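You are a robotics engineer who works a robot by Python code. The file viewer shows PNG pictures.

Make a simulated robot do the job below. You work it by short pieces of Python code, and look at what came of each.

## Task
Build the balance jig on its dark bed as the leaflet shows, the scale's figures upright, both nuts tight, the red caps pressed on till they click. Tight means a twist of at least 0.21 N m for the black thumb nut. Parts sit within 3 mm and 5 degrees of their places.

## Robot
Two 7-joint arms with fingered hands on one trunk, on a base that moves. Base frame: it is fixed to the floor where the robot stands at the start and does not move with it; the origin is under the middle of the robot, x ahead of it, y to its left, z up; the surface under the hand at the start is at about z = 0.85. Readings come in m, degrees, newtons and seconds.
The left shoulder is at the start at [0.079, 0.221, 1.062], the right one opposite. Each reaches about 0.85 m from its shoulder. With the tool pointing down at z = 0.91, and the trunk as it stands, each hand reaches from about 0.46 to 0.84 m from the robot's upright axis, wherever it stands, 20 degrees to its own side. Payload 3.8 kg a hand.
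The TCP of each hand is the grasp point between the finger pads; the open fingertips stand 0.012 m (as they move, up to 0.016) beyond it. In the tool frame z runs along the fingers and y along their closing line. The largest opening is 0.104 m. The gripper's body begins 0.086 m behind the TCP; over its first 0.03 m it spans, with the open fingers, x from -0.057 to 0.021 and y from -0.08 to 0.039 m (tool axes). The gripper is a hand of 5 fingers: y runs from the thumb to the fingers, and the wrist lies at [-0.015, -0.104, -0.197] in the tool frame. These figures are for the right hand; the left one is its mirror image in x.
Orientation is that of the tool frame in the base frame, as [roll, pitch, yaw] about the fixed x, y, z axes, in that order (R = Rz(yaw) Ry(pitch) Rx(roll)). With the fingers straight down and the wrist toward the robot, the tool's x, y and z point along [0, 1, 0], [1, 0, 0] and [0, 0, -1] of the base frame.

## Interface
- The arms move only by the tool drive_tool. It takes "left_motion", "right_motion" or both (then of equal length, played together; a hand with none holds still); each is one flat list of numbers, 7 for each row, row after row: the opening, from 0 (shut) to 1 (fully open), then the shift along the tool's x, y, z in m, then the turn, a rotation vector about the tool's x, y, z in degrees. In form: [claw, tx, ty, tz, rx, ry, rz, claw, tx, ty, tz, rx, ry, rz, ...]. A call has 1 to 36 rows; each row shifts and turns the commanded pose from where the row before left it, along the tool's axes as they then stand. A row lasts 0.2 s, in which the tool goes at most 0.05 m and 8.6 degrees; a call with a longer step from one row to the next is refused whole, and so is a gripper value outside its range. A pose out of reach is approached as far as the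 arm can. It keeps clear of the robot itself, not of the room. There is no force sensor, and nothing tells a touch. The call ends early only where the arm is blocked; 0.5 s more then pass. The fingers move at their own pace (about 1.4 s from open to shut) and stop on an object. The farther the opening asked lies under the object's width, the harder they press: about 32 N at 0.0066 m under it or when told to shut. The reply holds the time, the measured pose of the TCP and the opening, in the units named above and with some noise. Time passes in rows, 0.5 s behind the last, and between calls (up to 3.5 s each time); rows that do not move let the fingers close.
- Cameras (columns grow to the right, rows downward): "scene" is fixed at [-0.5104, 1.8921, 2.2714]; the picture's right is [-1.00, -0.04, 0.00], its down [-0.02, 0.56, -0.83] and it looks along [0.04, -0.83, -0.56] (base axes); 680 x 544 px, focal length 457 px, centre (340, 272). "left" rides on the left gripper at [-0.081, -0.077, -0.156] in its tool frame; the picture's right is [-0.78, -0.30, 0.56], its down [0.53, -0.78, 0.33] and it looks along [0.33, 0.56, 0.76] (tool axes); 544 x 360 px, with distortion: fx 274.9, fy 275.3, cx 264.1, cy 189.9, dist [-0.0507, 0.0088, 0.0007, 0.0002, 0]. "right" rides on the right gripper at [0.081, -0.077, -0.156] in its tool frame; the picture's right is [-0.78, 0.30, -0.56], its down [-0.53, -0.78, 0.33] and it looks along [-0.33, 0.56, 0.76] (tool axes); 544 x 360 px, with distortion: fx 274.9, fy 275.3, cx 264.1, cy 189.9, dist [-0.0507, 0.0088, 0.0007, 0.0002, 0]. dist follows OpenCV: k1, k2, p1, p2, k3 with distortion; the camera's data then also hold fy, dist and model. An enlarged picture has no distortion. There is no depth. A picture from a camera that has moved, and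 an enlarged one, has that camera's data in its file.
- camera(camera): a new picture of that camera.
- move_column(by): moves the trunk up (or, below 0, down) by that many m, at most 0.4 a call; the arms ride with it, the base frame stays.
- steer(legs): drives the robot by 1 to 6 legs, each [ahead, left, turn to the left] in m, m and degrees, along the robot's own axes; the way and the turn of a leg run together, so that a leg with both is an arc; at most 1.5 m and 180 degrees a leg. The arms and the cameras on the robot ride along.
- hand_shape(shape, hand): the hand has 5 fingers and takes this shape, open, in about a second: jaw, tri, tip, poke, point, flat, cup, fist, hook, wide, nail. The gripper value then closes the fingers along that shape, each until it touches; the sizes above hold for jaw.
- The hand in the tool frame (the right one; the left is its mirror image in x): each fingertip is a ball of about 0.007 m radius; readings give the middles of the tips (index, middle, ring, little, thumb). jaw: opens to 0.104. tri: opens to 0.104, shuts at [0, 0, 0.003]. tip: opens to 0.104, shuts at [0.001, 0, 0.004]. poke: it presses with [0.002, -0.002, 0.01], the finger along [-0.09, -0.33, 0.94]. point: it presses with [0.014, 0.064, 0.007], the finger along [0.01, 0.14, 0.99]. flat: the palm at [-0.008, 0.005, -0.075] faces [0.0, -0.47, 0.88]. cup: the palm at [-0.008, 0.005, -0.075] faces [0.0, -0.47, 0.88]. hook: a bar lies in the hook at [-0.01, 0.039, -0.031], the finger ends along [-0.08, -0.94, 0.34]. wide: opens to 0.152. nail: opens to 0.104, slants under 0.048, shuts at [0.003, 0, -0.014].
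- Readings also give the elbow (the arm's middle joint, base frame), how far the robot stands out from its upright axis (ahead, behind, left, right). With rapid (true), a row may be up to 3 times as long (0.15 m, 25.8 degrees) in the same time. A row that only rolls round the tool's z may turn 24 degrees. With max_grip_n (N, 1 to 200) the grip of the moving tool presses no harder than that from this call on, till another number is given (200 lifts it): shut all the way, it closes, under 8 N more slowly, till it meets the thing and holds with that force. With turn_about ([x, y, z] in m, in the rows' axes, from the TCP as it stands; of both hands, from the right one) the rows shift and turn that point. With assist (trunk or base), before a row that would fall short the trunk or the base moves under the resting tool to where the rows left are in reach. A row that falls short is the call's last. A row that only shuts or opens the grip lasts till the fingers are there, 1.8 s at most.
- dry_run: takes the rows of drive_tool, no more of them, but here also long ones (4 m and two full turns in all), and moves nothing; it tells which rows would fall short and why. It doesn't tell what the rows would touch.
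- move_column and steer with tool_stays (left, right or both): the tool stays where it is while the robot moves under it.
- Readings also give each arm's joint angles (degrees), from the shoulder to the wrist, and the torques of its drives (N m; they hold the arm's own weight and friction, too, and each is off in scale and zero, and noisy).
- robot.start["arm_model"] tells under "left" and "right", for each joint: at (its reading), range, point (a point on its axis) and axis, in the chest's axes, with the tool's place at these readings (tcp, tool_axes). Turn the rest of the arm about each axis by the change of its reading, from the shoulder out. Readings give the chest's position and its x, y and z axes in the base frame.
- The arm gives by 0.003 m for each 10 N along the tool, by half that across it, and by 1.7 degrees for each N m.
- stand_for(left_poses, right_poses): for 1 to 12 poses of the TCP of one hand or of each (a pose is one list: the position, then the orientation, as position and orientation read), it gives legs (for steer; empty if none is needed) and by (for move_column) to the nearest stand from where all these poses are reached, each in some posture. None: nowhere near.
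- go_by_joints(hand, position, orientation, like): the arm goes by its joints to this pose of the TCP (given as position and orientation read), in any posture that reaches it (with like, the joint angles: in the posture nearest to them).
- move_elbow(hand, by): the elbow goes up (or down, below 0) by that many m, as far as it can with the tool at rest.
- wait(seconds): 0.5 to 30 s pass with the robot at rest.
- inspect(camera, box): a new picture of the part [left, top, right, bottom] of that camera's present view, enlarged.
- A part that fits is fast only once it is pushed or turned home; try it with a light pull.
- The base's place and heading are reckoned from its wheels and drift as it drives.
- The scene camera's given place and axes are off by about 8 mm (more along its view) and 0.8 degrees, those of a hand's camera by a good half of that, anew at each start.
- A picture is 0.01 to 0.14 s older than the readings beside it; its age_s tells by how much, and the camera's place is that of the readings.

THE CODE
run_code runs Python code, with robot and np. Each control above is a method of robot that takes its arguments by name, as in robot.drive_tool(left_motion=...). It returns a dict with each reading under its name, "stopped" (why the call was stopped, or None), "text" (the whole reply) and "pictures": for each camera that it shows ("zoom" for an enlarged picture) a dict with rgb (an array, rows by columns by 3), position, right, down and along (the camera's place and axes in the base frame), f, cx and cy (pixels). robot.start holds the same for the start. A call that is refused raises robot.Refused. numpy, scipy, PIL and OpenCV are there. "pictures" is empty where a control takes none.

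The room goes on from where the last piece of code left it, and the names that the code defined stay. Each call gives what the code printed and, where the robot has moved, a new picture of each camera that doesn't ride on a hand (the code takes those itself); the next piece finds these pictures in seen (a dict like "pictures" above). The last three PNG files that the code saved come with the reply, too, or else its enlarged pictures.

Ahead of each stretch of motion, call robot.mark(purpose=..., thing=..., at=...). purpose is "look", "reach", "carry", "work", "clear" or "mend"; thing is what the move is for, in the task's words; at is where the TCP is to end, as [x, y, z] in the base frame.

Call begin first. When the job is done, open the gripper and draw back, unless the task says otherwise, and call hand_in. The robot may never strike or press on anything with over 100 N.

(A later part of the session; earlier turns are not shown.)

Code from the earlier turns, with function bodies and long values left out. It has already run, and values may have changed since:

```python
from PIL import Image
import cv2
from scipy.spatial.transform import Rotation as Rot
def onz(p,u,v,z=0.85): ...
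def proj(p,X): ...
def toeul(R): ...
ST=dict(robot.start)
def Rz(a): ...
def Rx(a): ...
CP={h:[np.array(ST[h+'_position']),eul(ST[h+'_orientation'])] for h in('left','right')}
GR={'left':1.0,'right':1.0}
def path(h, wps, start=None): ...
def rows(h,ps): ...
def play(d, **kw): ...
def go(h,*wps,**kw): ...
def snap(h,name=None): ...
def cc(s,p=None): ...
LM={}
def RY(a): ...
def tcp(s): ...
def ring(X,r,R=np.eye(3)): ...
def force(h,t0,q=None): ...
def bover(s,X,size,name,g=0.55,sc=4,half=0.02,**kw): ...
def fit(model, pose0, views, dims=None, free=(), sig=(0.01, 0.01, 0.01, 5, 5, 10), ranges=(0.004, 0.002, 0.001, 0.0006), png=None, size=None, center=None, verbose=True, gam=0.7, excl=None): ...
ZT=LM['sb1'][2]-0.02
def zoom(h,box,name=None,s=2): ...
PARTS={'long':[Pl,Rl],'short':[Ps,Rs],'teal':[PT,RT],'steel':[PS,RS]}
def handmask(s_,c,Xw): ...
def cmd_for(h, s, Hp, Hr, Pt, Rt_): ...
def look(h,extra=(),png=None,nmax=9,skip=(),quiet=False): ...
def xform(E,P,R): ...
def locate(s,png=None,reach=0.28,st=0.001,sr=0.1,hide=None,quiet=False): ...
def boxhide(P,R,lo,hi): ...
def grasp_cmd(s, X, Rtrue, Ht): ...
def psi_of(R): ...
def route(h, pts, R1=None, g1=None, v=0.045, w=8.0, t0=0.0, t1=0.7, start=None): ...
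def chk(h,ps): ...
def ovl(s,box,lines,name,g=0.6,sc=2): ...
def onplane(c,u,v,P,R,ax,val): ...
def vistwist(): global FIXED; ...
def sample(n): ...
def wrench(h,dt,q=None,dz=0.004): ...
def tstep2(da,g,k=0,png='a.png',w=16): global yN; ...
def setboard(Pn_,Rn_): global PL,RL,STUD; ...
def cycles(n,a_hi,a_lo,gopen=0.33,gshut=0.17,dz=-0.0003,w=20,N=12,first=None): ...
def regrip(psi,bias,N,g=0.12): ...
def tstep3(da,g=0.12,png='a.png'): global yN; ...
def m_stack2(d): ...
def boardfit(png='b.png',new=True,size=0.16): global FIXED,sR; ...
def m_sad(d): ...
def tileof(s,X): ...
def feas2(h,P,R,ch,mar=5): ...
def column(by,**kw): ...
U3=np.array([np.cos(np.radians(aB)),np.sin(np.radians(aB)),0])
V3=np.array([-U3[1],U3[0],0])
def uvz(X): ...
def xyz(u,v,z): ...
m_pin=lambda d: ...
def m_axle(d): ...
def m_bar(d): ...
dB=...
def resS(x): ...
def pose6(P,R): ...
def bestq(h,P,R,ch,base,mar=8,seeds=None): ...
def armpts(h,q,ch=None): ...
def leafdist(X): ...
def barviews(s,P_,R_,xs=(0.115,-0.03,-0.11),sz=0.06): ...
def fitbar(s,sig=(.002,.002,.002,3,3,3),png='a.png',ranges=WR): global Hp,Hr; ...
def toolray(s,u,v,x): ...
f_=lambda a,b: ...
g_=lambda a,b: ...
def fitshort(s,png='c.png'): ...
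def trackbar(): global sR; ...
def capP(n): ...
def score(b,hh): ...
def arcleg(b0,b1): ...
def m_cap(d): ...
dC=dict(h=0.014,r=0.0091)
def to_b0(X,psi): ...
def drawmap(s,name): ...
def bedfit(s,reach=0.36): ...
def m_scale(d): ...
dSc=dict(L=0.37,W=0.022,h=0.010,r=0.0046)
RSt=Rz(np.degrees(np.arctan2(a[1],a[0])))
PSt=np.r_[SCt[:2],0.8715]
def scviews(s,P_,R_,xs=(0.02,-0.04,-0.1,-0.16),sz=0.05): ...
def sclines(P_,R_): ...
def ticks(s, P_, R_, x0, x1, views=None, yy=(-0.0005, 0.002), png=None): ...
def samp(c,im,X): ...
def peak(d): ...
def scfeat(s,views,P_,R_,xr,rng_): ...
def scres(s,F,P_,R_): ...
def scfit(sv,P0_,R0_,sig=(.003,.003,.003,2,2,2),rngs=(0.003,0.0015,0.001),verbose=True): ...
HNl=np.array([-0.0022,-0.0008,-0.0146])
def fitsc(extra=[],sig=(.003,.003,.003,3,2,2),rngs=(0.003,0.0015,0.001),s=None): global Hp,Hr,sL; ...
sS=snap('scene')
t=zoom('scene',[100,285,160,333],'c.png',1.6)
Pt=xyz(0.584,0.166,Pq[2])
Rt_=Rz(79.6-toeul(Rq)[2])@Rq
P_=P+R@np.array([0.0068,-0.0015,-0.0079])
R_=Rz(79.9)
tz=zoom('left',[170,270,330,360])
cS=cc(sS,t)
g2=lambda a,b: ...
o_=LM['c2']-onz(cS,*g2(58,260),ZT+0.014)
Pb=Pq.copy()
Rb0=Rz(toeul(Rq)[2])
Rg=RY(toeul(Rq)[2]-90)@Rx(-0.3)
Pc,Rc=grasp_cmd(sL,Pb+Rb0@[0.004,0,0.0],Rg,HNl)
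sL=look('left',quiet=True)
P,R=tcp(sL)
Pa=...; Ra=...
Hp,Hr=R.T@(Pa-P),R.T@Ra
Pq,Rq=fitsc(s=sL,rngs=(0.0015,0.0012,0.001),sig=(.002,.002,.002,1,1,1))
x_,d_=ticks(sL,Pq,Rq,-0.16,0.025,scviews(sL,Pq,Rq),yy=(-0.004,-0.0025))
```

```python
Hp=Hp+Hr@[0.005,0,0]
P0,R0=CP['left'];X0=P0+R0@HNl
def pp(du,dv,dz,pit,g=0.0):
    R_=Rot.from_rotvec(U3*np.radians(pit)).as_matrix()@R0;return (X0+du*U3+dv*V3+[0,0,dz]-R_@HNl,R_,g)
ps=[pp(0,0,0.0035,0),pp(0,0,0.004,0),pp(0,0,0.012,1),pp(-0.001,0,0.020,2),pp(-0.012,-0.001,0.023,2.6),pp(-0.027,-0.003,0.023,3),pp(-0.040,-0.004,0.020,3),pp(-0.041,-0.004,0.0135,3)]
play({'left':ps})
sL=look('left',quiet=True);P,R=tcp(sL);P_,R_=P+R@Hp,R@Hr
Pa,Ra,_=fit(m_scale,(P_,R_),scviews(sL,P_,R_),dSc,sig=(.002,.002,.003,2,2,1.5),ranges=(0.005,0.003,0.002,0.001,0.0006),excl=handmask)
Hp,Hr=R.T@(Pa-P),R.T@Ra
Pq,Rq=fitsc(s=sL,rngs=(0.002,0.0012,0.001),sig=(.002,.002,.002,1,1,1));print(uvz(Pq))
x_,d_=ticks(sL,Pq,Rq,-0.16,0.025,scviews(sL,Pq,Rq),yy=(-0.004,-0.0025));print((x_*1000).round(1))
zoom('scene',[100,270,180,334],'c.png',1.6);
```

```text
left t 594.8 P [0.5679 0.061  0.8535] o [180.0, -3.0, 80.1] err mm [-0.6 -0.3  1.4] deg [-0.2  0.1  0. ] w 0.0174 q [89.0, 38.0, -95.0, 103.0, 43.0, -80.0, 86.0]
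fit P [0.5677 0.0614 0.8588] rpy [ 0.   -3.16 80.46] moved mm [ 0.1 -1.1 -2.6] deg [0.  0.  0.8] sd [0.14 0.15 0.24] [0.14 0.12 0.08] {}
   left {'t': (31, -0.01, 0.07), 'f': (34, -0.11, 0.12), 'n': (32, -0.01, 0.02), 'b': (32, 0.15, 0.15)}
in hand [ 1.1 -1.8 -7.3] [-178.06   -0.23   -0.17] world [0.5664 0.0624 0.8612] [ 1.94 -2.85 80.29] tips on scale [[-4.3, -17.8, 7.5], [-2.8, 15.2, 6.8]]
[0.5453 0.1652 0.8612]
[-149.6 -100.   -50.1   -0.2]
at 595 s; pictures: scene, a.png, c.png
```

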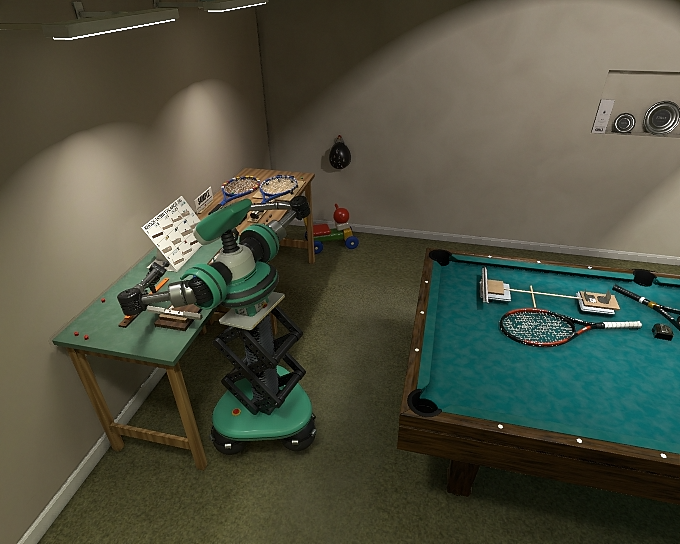

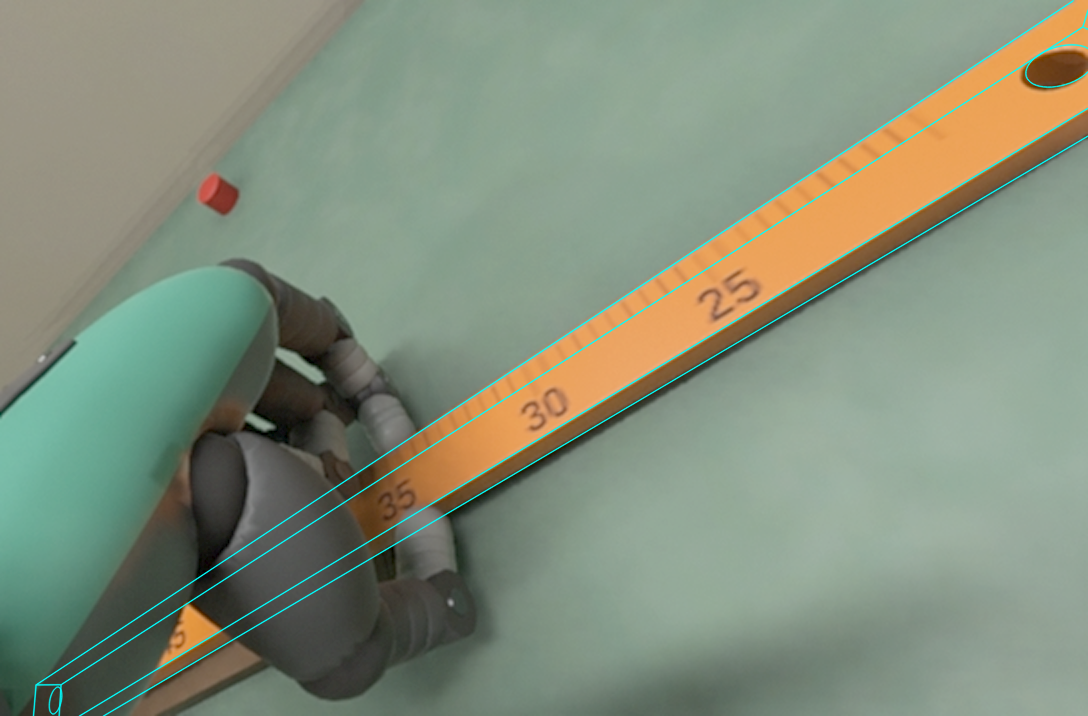

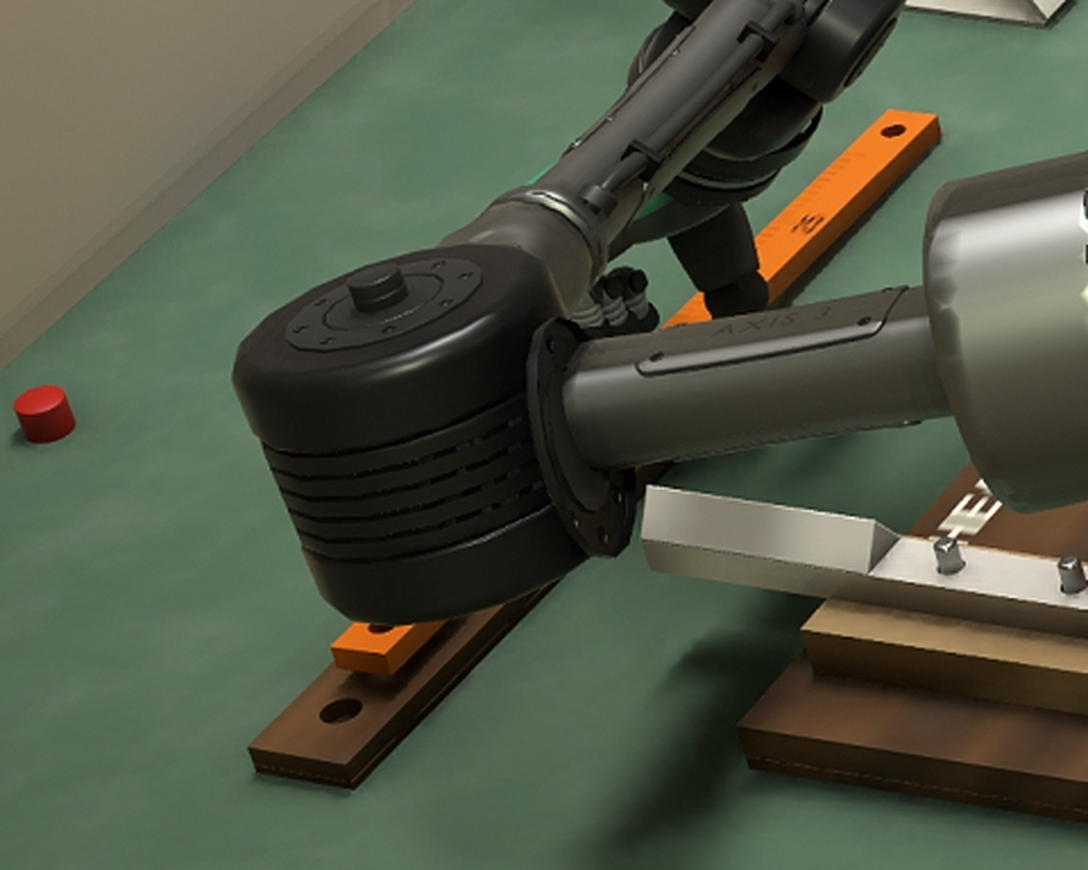

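```python
P,R=tcp(sL);Rq2=Rq@Rx(-toeul(Rq)[0]);Pq2=Pq-[0,0,0.0007]
Rg=Rq2@Rz(-90)@Rz(0)
Rg=Rq2@np.diag([1,-1,-1.])@Rx(-1.0)
print(toeul(Rg),toeul(R))
Pc,Rc=grasp_cmd(sL,Pq2+Rq2@[0.0052,0,0.0038],Rg,np.array([-0.0022,-0.0012,-0.0143]));print((Pc-CP['left'][0])*1000)
go('left',dict(d=[0,0,-0.0012],n=1),dict(g=0.28,jump=True,n=2),dict(P=Pc,R=Rc,n=2))
sL=look('left',quiet=True);P,R=tcp(sL);Hp,Hr=R.T@(Pq2-P),R.T@Rq2
Pq,Rq=fitsc(s=sL,rngs=(0.0022,0.0015,0.001),sig=(.002,.002,.002,1,1,1));print(uvz(Pq))
x_,d_=ticks(sL,Pq,Rq,-0.16,0.025,scviews(sL,Pq,Rq),yy=(-0.004,-0.0025));print((x_*1000).round(1))
bover(sL,Pq+[0,0,0.008],0.05,'b.png',sc=3,half=0.04);
```

```text
[179.      -2.8528  80.2889] [-179.9866   -3.0815   80.1214]
[ 1.0988  8.5122 -3.4078]
left t 596.9 P [0.5693 0.0701 0.8493] o [179.1, -2.8, 80.2] err mm [-0.3  0.3  0.6] deg [-0.1  0.2 -0. ] w 0.029 q [88.0, 40.0, -95.0, 105.0, 41.0, -79.0, 86.0]
   left {'t': (31, -0.01, 0.09), 'f': (33, -0.1, 0.1), 'n': (31, -0.02, 0.02), 'b': (32, 0.18, 0.18)}
in hand [ -7.1  -1.7 -12.9] [-177.87    0.52   -0.23] world [0.5664 0.063  0.8614] [ 1.19 -3.35 80.45] tips on scale [[5.1, -24.4, 1.9], [5.1, 19.9, 1.6]]
[0.5453 0.1657 0.8614]
[-149.7  -99.8  -50.1   -0.3]
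at 597 s; pictures: scene, a.png, b.png
```

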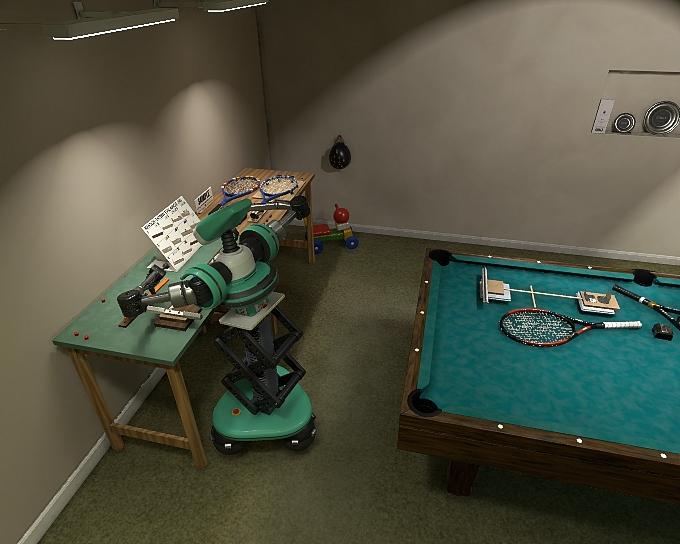

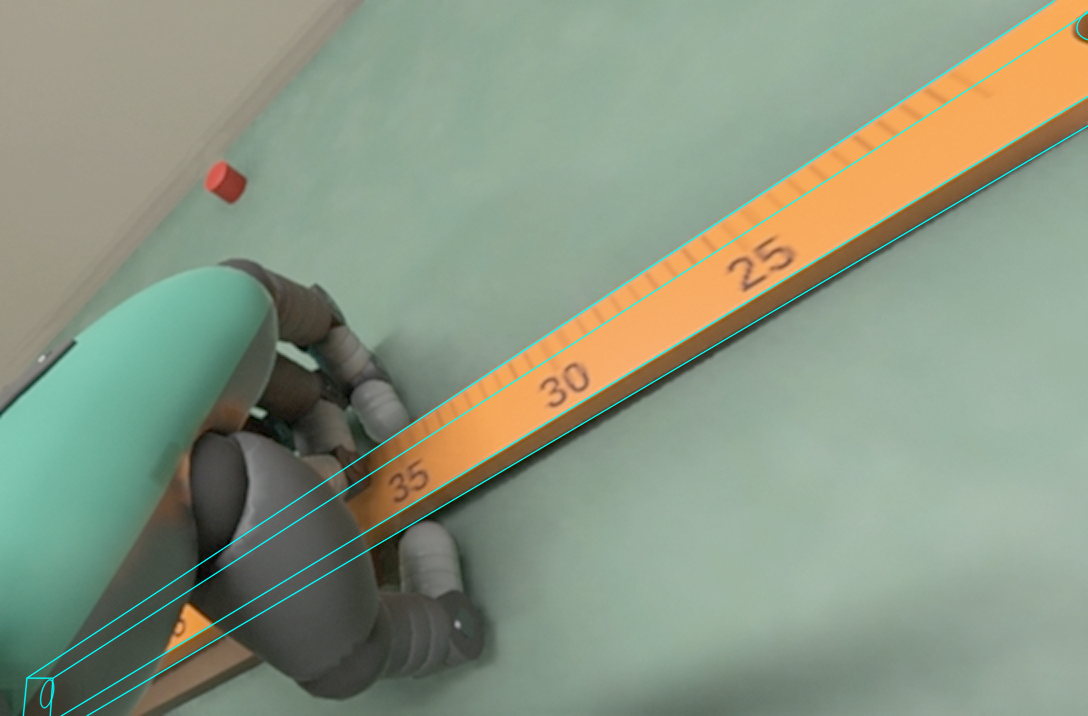

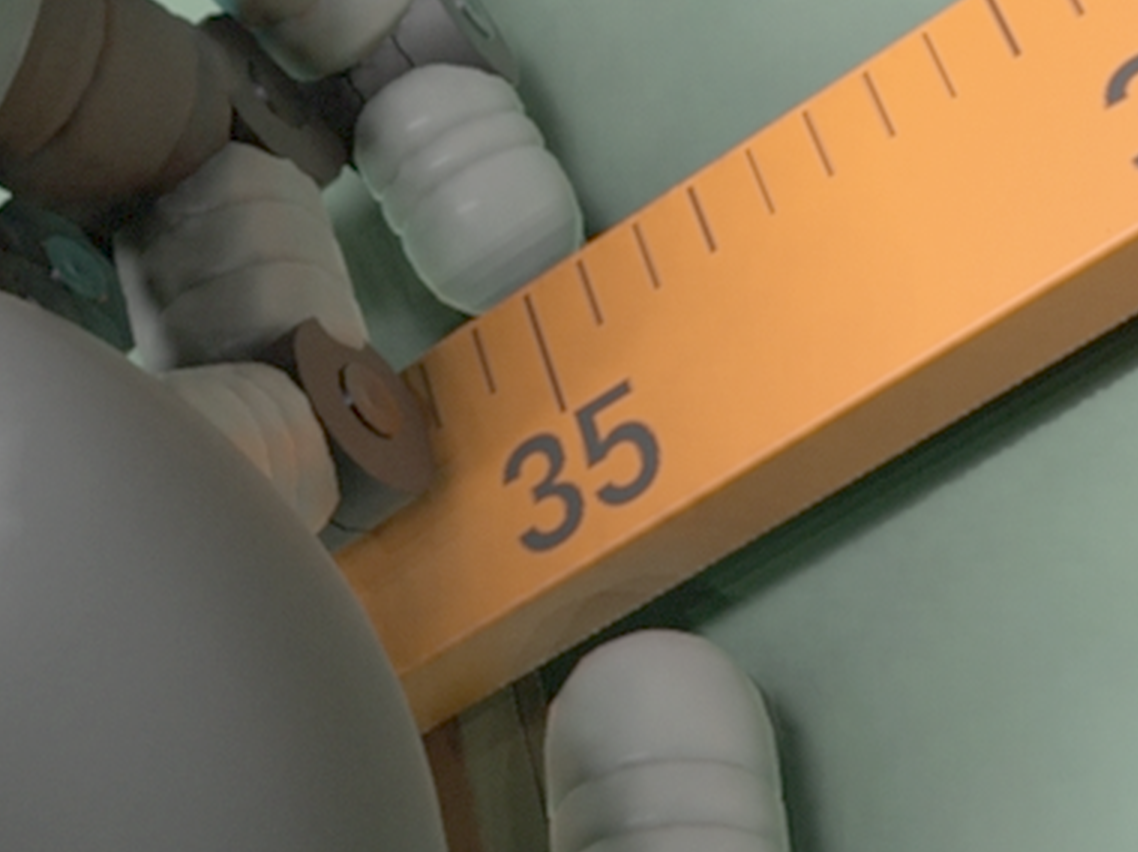

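```python
import inspect as _i
print(CP['left'],GR['left'],toeul(CP['left'][1]))
print(Pq,toeul(Rq),Hp,toeul(Hr))
print(ST['left_fingertips'])
s=snap('left')
from PIL import Image
Image.fromarray(s['p']['rgb']).resize((1088,720),Image.LANCZOS).save('b.png')
sS=snap('scene');Image.fromarray(sS['p']['rgb']).resize((1360,1088),Image.LANCZOS).save('c.png')
print(dSc); print(dC)
```

```text
[array([0.5696, 0.0698, 0.8487]), array([[ 0.1691,  0.9852,  0.0276],
       [ 0.9842, -0.1703,  0.048 ],
       [ 0.052 ,  0.019 , -0.9985]])] 0.28 [178.9077  -2.9805  80.2517]
[0.5664 0.063  0.8614] [ 1.1864 -3.3508 80.4456] [-0.0071 -0.0017 -0.0129] [-177.8682    0.5173   -0.2332]
[[-0.0019, 0.0228, -0.014], [0.0094, -0.0036, -0.0479], [0.0244, -0.0057, -0.0557], [0.0372, -0.0078, -0.0612], [-0.0021, -0.0215, -0.0153]]
{'L': 0.37, 'W': 0.022, 'h': 0.01, 'r': 0.0046}
{'h': 0.014, 'r': 0.0091}
at 597 s; pictures: b.png, c.png
```

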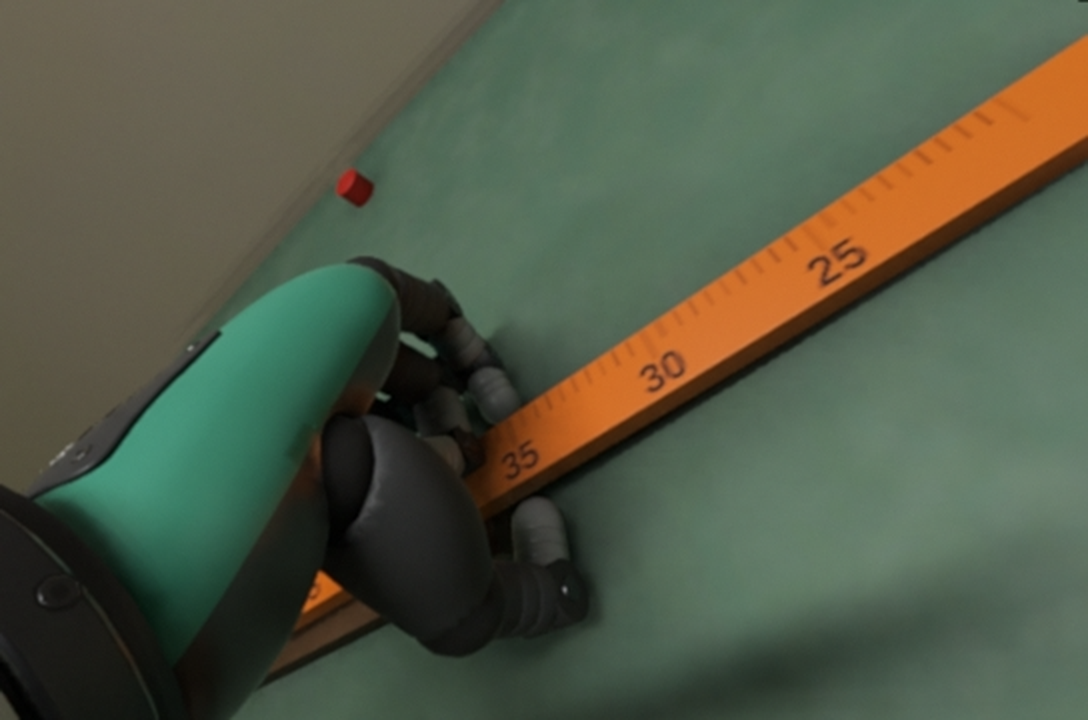

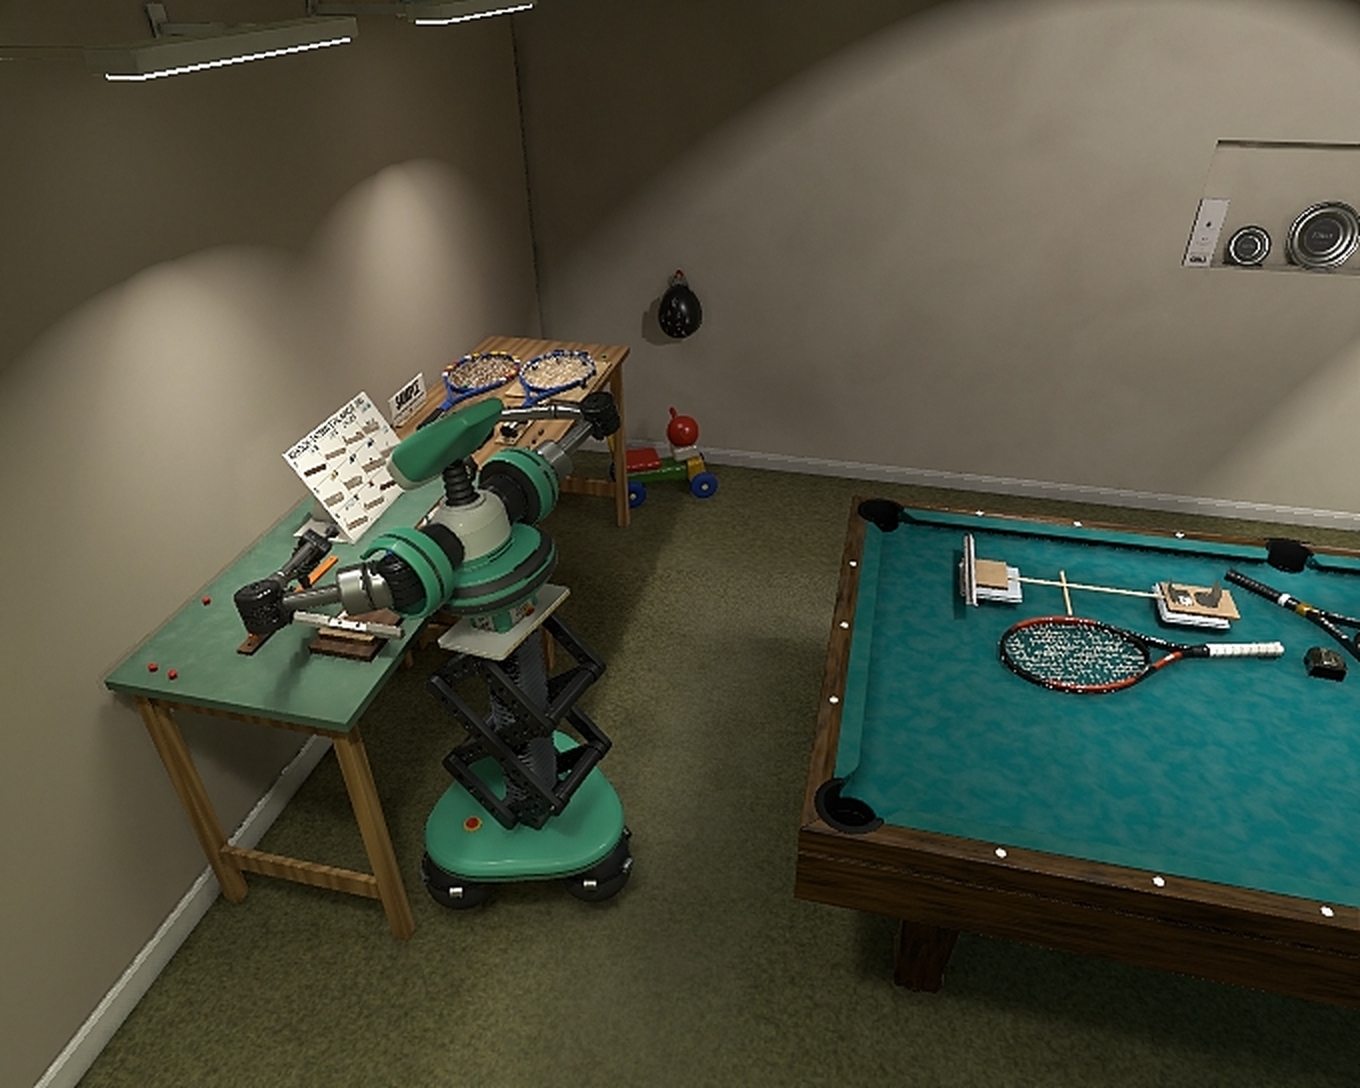

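```python
P,R=CP['left']
robot.mark(purpose='mend',thing='orange scale',at=[float(x) for x in P+np.array([0,0,0.002])])
t0L=np.array(ST['left_joint torques'])
go('left',dict(d=-0.0015*U3+np.array([0,0,0.002]),n=1,g=0.28),dict(d=[0,0,0],n=1,g=0.0,jump=True),dict(d=[0,0,0],n=2,g=0.0),max_grip_n=7)
print(ST['left_opening'] if 'left_opening' in ST else [k for k in ST]);print(ST['left_fingertips'])
print(force('left',t0L))
```

```text
left t 598.8 P [0.5673 0.0693 0.8513] o [179.0, -2.9, 80.2] err mm [-0.8 -0.8  0.6] deg [-0.1  0.1 -0. ] w 0.0166 q [90.0, 40.0, -97.0, 105.0, 42.0, -79.0, 87.0]
['stopped', 'text', 'time', 'left_position', 'left_orientation', 'left_width', 'left_shape', 'left_fingertips', 'left_joint angles', 'left_joint torques', 'left_elbow', 'right_position', 'right_orientation', 'right_width', 'right_shape', 'right_fingertips', 'right_joint angles', 'right_joint torques', 'right_elbow', 'trunk travel left (down, up)', 'robot x, y, heading', 'stands out', 'chest position', 'chest axes', 'pictures', 'arm_model', "right joints allow a turn about the tool's z of", "left joints allow a turn about the tool's z of"]
[[-0.0029, 0.015, -0.0132], [0.0086, -0.0033, -0.0554], [0.0243, -0.007, -0.0631], [0.0357, -0.0075, -0.068], [-0.0023, -0.0172, -0.0153]]
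[0.1041 0.247  0.7802]
at 599 s; pictures: scene
```

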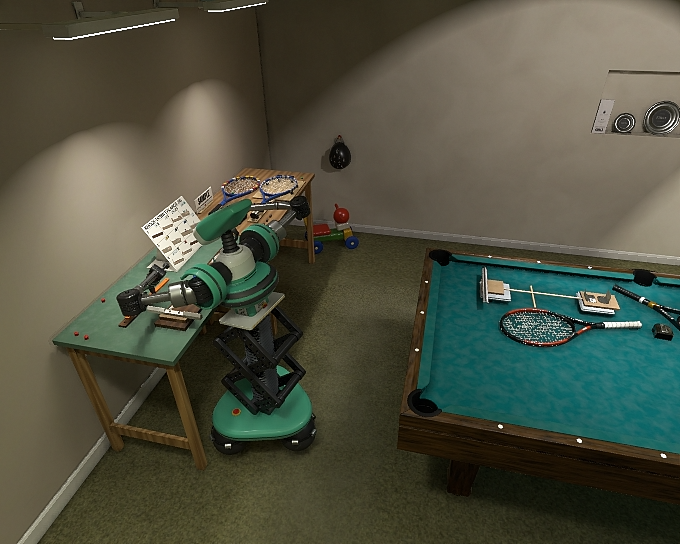

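```python
Hp=Hp+np.array([0,0.0015,0.002])
Pq,Rq=fitsc()
print(ticks(sL,Pq,Rq,-0.16,0.025,scviews(sL,Pq,Rq),yy=(-0.004,-0.0025))[0]*1000)
```

```text
left {'t': (31, -0.02, 0.08), 'f': (33, -0.1, 0.11), 'n': (31, -0.02, 0.02), 'b': (31, 0.17, 0.17)}
in hand [ -7.8  -1.6 -11.1] [-176.95    0.42   -0.4 ] world [0.5647 0.0621 0.8621] [ 2.01 -3.27 80.55] tips on scale [[4.8, -16.5, 3.0], [5.6, 15.7, 3.3]]
[-149.6  -99.9  -50.1   -0.2]
at 599 s; pictures: a.png
```

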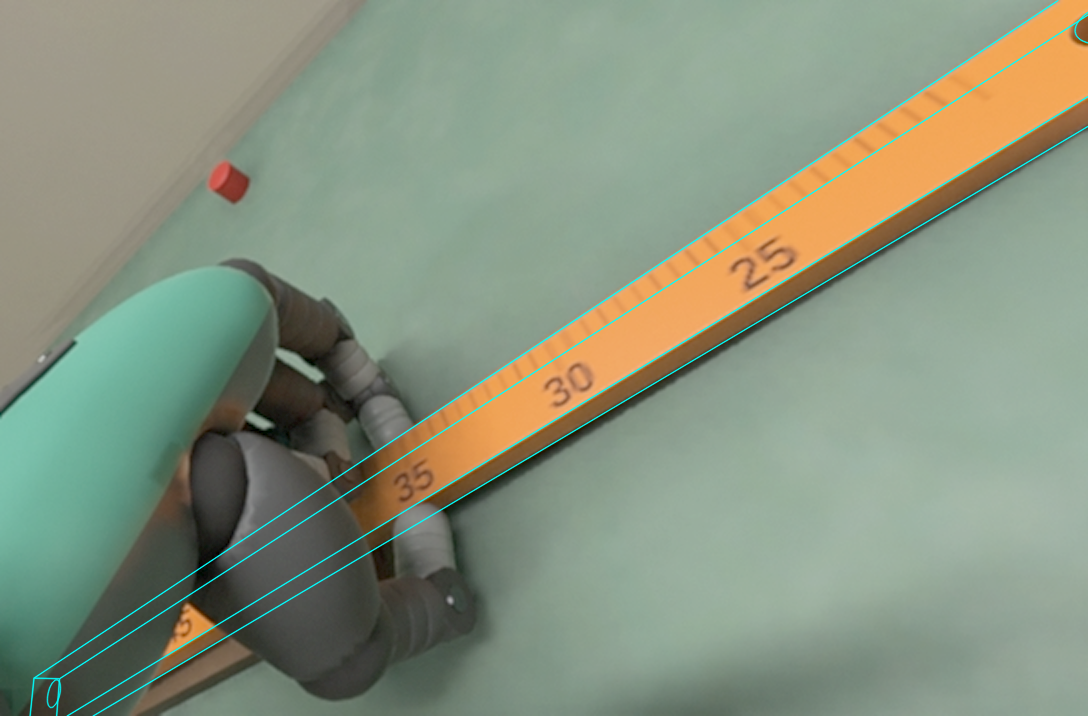

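```python
print(PSt,toeul(RSt))
Pc,Rc=cmd_for('left',sL,Hp,Hr,Pq+np.array([0,0,0.016]),RSt)
print(Pc,toeul(Rc))
robot.mark(purpose='carry',thing='orange scale',at=[float(x) for x in Pc])
P,R=CP['left']
go('left',dict(d=[0,0,0.005],n=1),dict(P=Pc,R=Rc,n=2))
Pq,Rq=fitsc()
print(ticks(sL,Pq,Rq,-0.16,0.025,scviews(sL,Pq,Rq),yy=(-0.004,-0.0025))[0]*1000)
print(ST['left_fingertips'])
```

```text
[ 0.2554 -0.0413  0.8715] [ 0.     0.    79.418]
[0.5685 0.0693 0.8663] [176.8818   0.2795  79.1069]
left t 600.0 P [0.567  0.0683 0.868 ] o [177.0, 0.4, 79.2] err mm [-1.5 -1.   1.7] deg [-0.1  0.1  0.1] w 0.0166 q [90.0, 42.0, -96.0, 108.0, 41.0, -77.0, 88.0]
   left {'t': (31, -0.02, 0.06), 'f': (33, -0.06, 0.06), 'n': (32, -0.01, 0.01), 'b': (31, 0.12, 0.14)}
in hand [ -7.7  -1.5 -10.8] [-177.25    1.58   -0.19] world [0.5638 0.0614 0.8784] [-0.21 -1.17 79.43] tips on scale [[4.6, -16.1, 3.9], [5.6, 15.8, 3.6]]
[-149.7  -99.8  -50.1   -0.2   17.6]
[[-0.0031, 0.0147, -0.014], [0.0093, -0.0034, -0.0591], [0.0245, -0.0042, -0.0651], [0.0374, -0.0052, -0.0698], [-0.0023, -0.0172, -0.0153]]
at 600 s; pictures: scene, a.png
```

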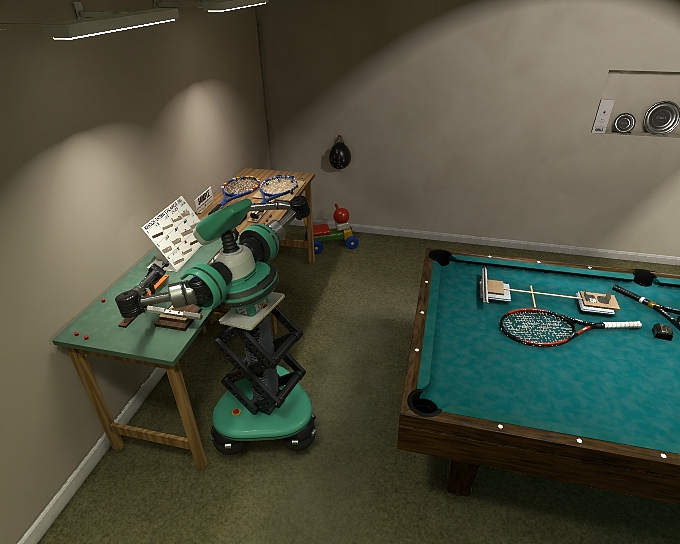

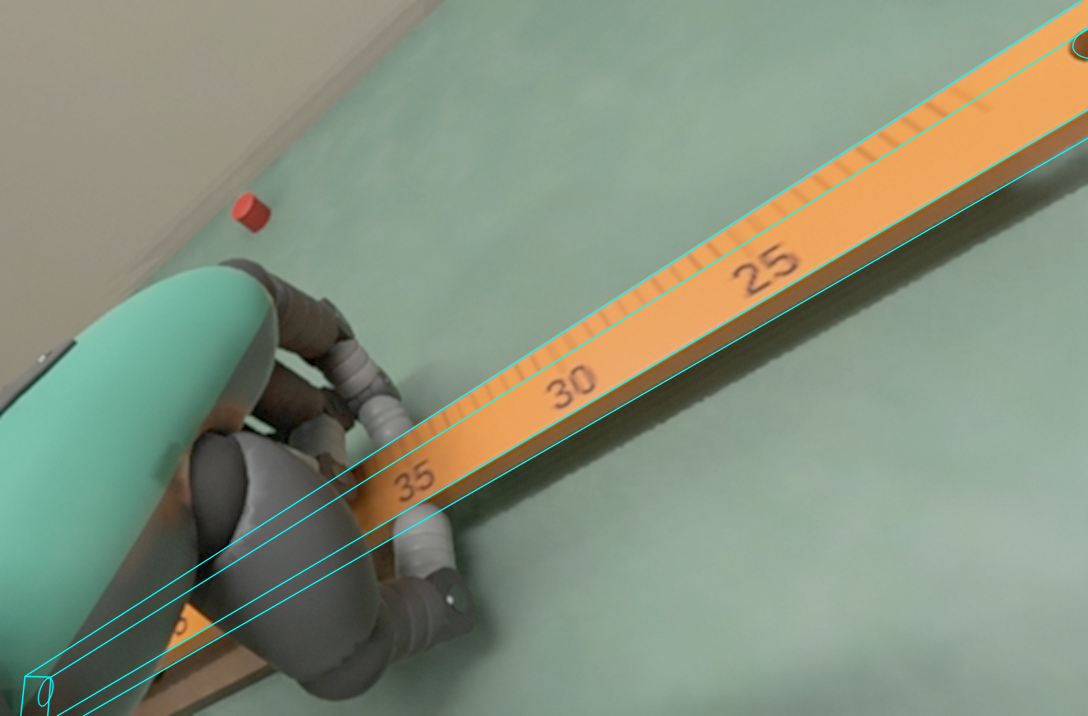

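```python
print(uvz(Pq),uvz(PSt),{k:np.round(uvz(v[2] if len(v)>2 else v[0]),3) if False else None for k,v in list(PARTS.items())[:1]})
for k,v in PARTS.items():
    try:
        pts=np.array([p for e in xform(v[0](v[1]),v[2],v[3]) if e[0]=='l' for p in e[1:3]]);U=np.array([uvz(p) for p in pts]);print(k,U.min(0).round(3),U.max(0).round(3))
    except Exception as e: print(k,type(v),e)
```

```text
[0.543  0.1637 0.8784] [0.2587 0.0062 0.8715] {'long': None}
long <class 'list'> 'numpy.ndarray' object is not callable
short <class 'tuple'> 'numpy.ndarray' object is not callable
teal <class 'list'> 'numpy.ndarray' object is not callable
steel <class 'list'> 'numpy.ndarray' object is not callable
bed <class 'list'> 'numpy.ndarray' object is not callable
sp0 <class 'list'> 'numpy.ndarray' object is not callable
sp1 <class 'list'> 'numpy.ndarray' object is not callable
nut0 <class 'list'> 'numpy.ndarray' object is not callable
sad1 <class 'tuple'> 'numpy.ndarray' object is not callable
sad2 <class 'tuple'> 'numpy.ndarray' object is not callable
axle <class 'tuple'> 'numpy.ndarray' object is not callable
bar <class 'tuple'> 'numpy.ndarray' object is not callable
at 600 s; pictures: none, as the robot has not moved
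```

```python
for k,v in PARTS.items():
    print(k,[type(x).__name__ for x in v], np.round(uvz(v[0]),4),toeul(v[1]).round(2))
```

```text
long ['ndarray', 'ndarray'] [ 0.3167 -0.257   0.8717] [ 0.    0.   79.38]
short ['ndarray', 'ndarray'] [0.3166 0.2912 0.8717] [  0.    0.  -10.3]
teal ['ndarray', 'ndarray'] [ 0.3169 -0.1824  0.8917] [  0.11  -0.05 -97.72]
steel ['ndarray', 'ndarray'] [ 0.3162 -0.3309  0.8915] [ 0.09 -0.01 77.1 ]
bed ['ndarray', 'ndarray'] [ 0.3169 -0.0073  0.8713] [  0.     0.   -10.56]
sp0 ['ndarray', 'ndarray'] [ 0.317  -0.217   0.8947] [ 0.   0.  -0.1]
sp1 ['ndarray', 'ndarray'] [ 0.3163 -0.2968  0.8947] [ 0.   0.  -0.1]
nut0 ['ndarray', 'ndarray'] [ 0.3168 -0.217   0.9025] [ 0.   0.  31.7]
sad1 ['ndarray', 'ndarray'] [ 0.3726 -0.0242  0.8716] [ 0.    0.   79.33]
sad2 ['ndarray', 'ndarray'] [ 0.2974 -0.0236  0.8716] [ 0.    0.   79.29]
axle ['ndarray', 'ndarray'] [ 0.3347 -0.0229  0.8994] [  0.     0.   -10.78]
bar ['ndarray', 'ndarray'] [0.3166 0.2912 0.8917] [  0.    0.  169.3]
at 600 s; pictures: none, as the robot has not moved
```

```python
print(dB)
Pc,Rc=cmd_for('left',sL,Hp,Hr,xyz(0.49,0.09,0.915),RSt)
ps=path('left',[dict(P=Pc,R=Rc,v=0.015)])
if chk('left',ps):
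    robot.mark(purpose='carry',thing='orange scale',at=[float(x) for x in cmd_for('left',sL,Hp,Hr,PSt,RSt)[0]])
    play({'left':ps})
    Pq,Rq=fitsc()
    print(ticks(sL,Pq,Rq,-0.16,0.025,scviews(sL,Pq,Rq),yy=(-0.004,-0.0025))[0]*1000)
    print(ST['left_fingertips'])
```

```text
{'L': 0.279, 'W': 0.0216, 'h': 0.0148, 'H': 0.0305, 'm': 0.099, 's': 0.048, 'r': 0.0046}
7 rows: every row is in reach
left 
left t 602.4 P [0.5024 0.0065 0.9033] o [176.9, 1.2, 79.4] err mm [-0.4  0.1  0.5] deg [ 0.2 -0.2  0.3] w 0.0166 q [92.0, 31.0, -92.0, 110.0, 43.0, -88.0, 95.0]
   left {'t': (31, 0.01, 0.12), 'f': (33, 0.16, 0.16), 'n': (32, 0.03, 0.03), 'b': (31, -0.29, 0.29)}
in hand [-7.5 -0.7 -9.5] [-178.71    3.15    0.02] world [ 0.4999 -0.0005  0.9128] [-1.79 -1.9  79.51] tips on scale [[4.7, -15.3, 4.5], [5.5, 16.7, 5.1]]
[-150.  -100.2  -50.     0.2]
[[-0.0031, 0.0147, -0.014], [0.0093, -0.0034, -0.0591], [0.0245, -0.0042, -0.0651], [0.0374, -0.0052, -0.0698], [-0.0023, -0.0172, -0.0153]]
at 602 s; pictures: scene, a.png
```

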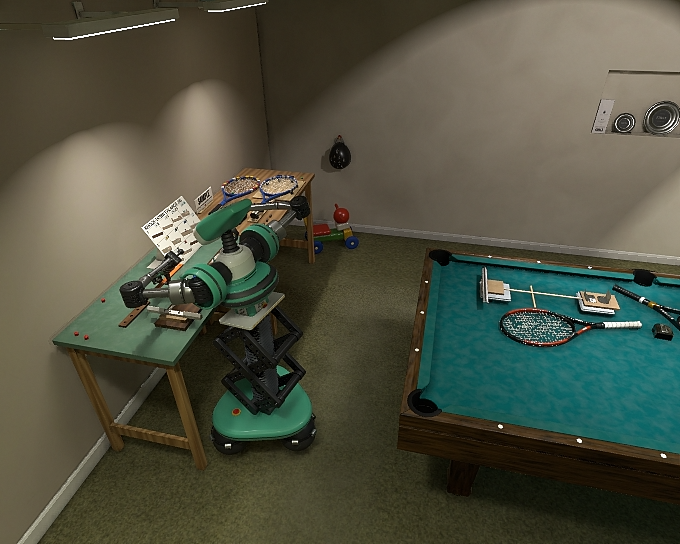

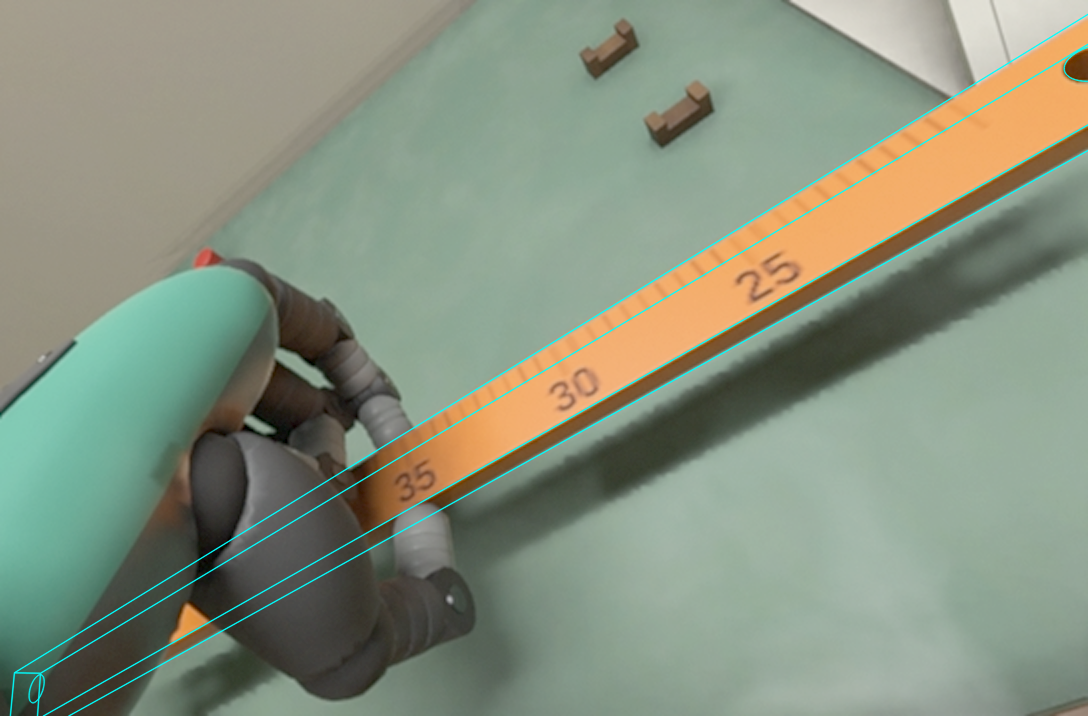

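```python
Hp=np.array([-0.0076,-0.0012,-0.0103]);Hr0=Rot.from_euler('xyz',[-177.6,3.15,-0.1],degrees=True).as_matrix();Hr=Rot.from_euler('xyz',[-177.6,5.0,-0.1],degrees=True).as_matrix()
Pc,Rc=cmd_for('left',sL,Hp,Hr,PSt+np.array([0,0,0.036]),RSt)
off=Pc-(PSt+np.array([0,0,0.036]));a=psi_of(Rc);print(off,a,toeul(Rc))
pts=[(xyz(0.42,0.07,0.938)+off,a),(xyz(0.30,0.05,0.936)+off,a),(xyz(0.262,0.025,0.922)+off,a),(Pc,a)]
ps=route('left',pts,R1=Rc,v=0.028)
print([np.round(uvz(p[0]-off),3).tolist() for p in ps])
print(robot.dry_run(left_motion=rows('left',ps))['text'][:900])
print(uvz(CP['right'][0]),toeul(CP['right'][1]))
```

```text
[ 0.0033  0.0063 -0.0112] -10.939997910583507 [177.7371   5.209   78.8544]
[[0.472, 0.085, 0.924], [0.45, 0.078, 0.932], [0.427, 0.071, 0.938], [0.402, 0.067, 0.938], [0.376, 0.062, 0.938], [0.35, 0.058, 0.937], [0.324, 0.054, 0.937], [0.299, 0.05, 0.936], [0.277, 0.04, 0.931], [0.262, 0.024, 0.921], [0.259, 0.006, 0.908]]
every row is in reach
left fingertips at the last pose, as now bent (base frame): [[0.273, -0.04, 0.911], [0.256, -0.02, 0.954], [0.257, -0.004, 0.959], [0.26, 0.009, 0.963], [0.241, -0.034, 0.911]]
[ 0.2772 -0.2772  0.977 ] [-179.9   -0.1   92.7]
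at 602 s; pictures: scene
```

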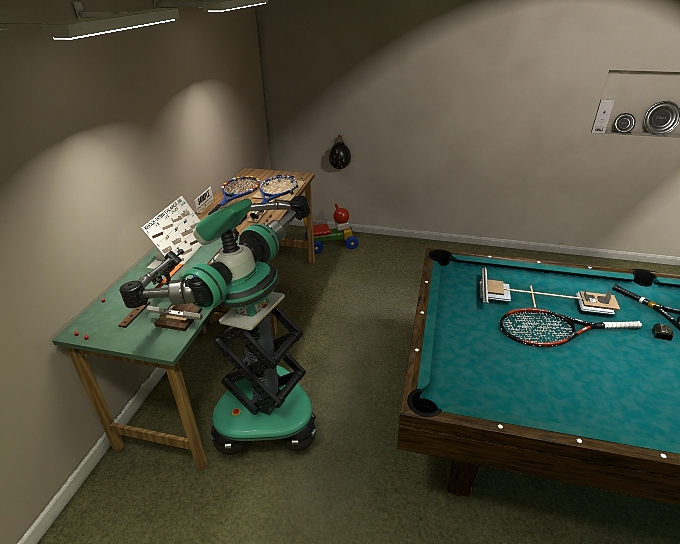

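```python
play({'left':ps})
sL=snap('left');sR=snap('right')
Image.fromarray(sL['p']['rgb']).resize((1088,720),Image.LANCZOS).save('a.png');Image.fromarray(sR['p']['rgb']).resize((1088,720),Image.LANCZOS).save('b.png')
print(ST['left_fingertips'])
```

```text
left t 605.1 P [ 0.2573 -0.0352  0.8972] o [177.8, 4.9, 79.1] err mm [-1.4 -0.2  0.9] deg [0.3 0.  0.2] w 0.0166 q [100.0, 0.0, -101.0, 122.0, 55.0, -105.0, 136.0]
[[-0.0031, 0.0147, -0.014], [0.0093, -0.0034, -0.0591], [0.0245, -0.0042, -0.0651], [0.0374, -0.0052, -0.0698], [-0.0023, -0.0172, -0.0153]]
at 605 s; pictures: scene, a.png, b.png
```

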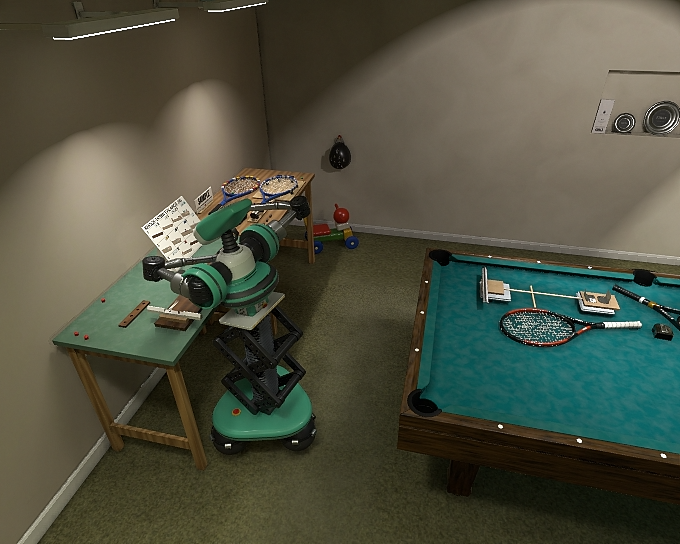

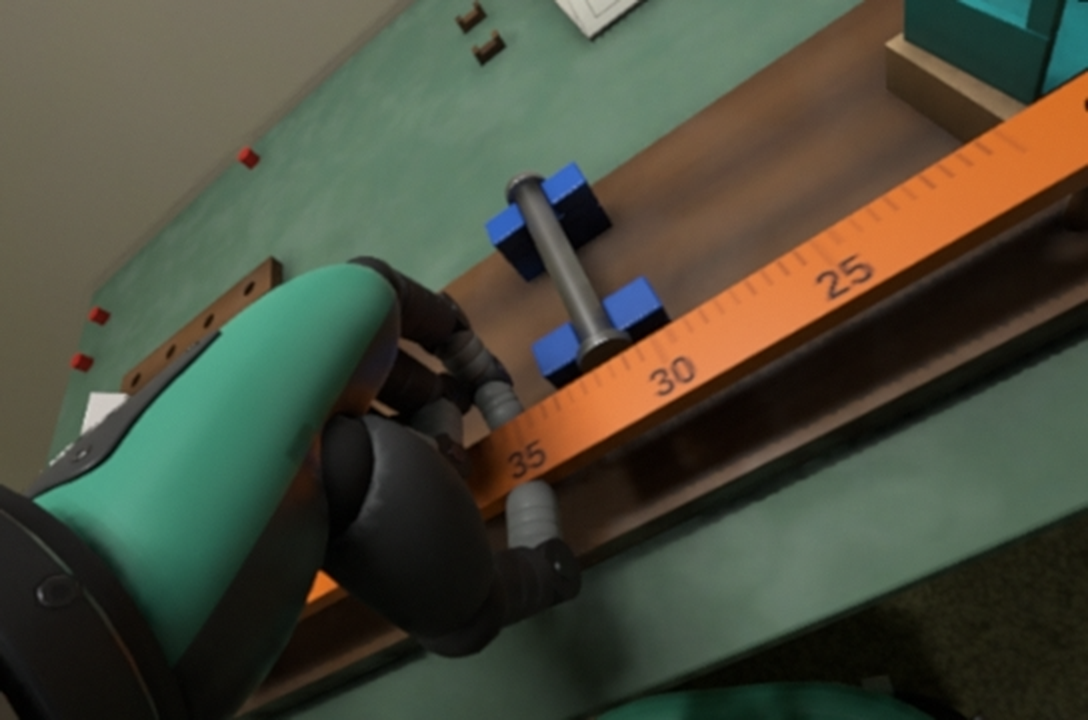

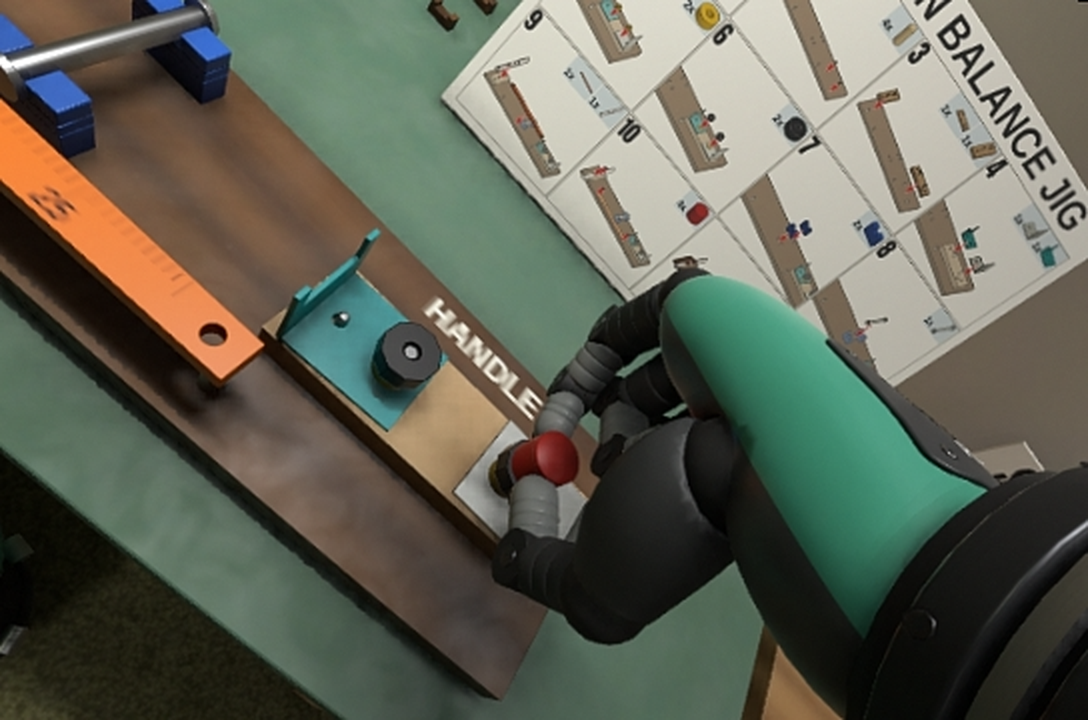

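```python
def scboth(sig=(.002,.002,.002,2,3,1),pre=True,st=0.002,sr=0.3):
    global Hp,Hr,Pq,Rq
    P,R=tcp(sL);P_,R_=P+R@Hp,R@Hr
    if pre:
        P_,R_=scfit([(sL,scviews(sL,P_,R_),(-0.165,0.0))],P_,R_,sig=sig,verbose=False);Hp,Hr=R.T@(P_-P),R.T@R_
    hd=boxhide(P_,R_,[-0.19,-0.015,-0.004],[0.19,0.015,0.014])
    locate(sL,hide=hd,st=st,sr=sr);locate(sR,hide=hd,st=0.001,sr=0.15,reach=0.33)
    P,R=tcp(sL);P_,R_=P+R@Hp,R@Hr
    Pq,Rq=scfit([(sL,scviews(sL,P_,R_),(-0.165,0.0)),(sR,scviews(sR,P_,R_,xs=(-0.05,-0.11,-0.165)),(-0.18,-0.04))],P_,R_,sig=sig)
    Hp,Hr=R.T@(Pq-P),R.T@Rq
    tips=np.array(ST['left_fingertips'])[[0,4]]@R.T+P;print('in hand',(Hp*1000).round(1),toeul(Hr).round(2),'world',Pq,toeul(Rq).round(2),'tips on scale',(((tips-Pq)@Rq)*1000).round(1).tolist())
    for sg,n in((1,'pS1'),(-1,'pS2')):
        e=Pq+Rq@[sg*0.17,0,0]-LM[n];print(n,'hole bottom - pin top (u,v,z) mm',np.round([e@U3*1000,e@V3*1000,e[2]*1000],1))
    pins=[ring(LM[n]-[0,0,dz],r) for n in('pS1','pS2') for dz,r in((0,0.003),(0.0215,0.004))]
    ovl(sL,[130,20,544,330],sclines(Pq,Rq)+pins,'a.png');uv=proj(cc(sR),Pq+Rq@[-0.16,0,0])[0];ovl(sR,[max(0,uv[0]-75),uv[1]-50,max(0,uv[0]-75)+150,uv[1]+50],sclines(Pq,Rq)+pins,'b.png')
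scboth()
drawmap(sL,'c.png')
```

```text
located: tcp [ 0.2599 -0.0317  0.8955] shift [ 2.2  1.9 -0.4] -cmd [ 1.2  3.3 -0.9] deg [ 0.33 -0.25  0.51] 6 tiles
  located: tcp [ 0.2233 -0.3215  0.9751] shift [ 2.7  2.5 -1.4] -cmd [ 1.6  1.8 -1.9] deg [ 0.04 -0.21  0.38] 6 tiles
   left {'t': (31, -0.14, 0.21), 'f': (33, 0.13, 0.17), 'n': (32, 0.08, 0.08), 'b': (31, -0.13, 0.13)}
   right {'t': (16, 0.2, 0.2), 'f': (22, -0.06, 0.06), 'n': (19, -0.18, 0.18), 'b': (19, 0.29, 0.29)}
in hand [-7.4 -0.5 -9.6] [-178.78    3.43    0.28] world [ 0.2578 -0.0379  0.9056] [-1.25  1.39 79.22] tips on scale [[4.6, -15.1, 4.5], [5.3, 16.8, 5.0]]
pS1 hole bottom - pin top (u,v,z) mm [2.3 3.5 8.5]
pS2 hole bottom - pin top (u,v,z) mm [ 1.1  3.9 16.8]
at 605 s; pictures: a.png, b.png, c.png
```

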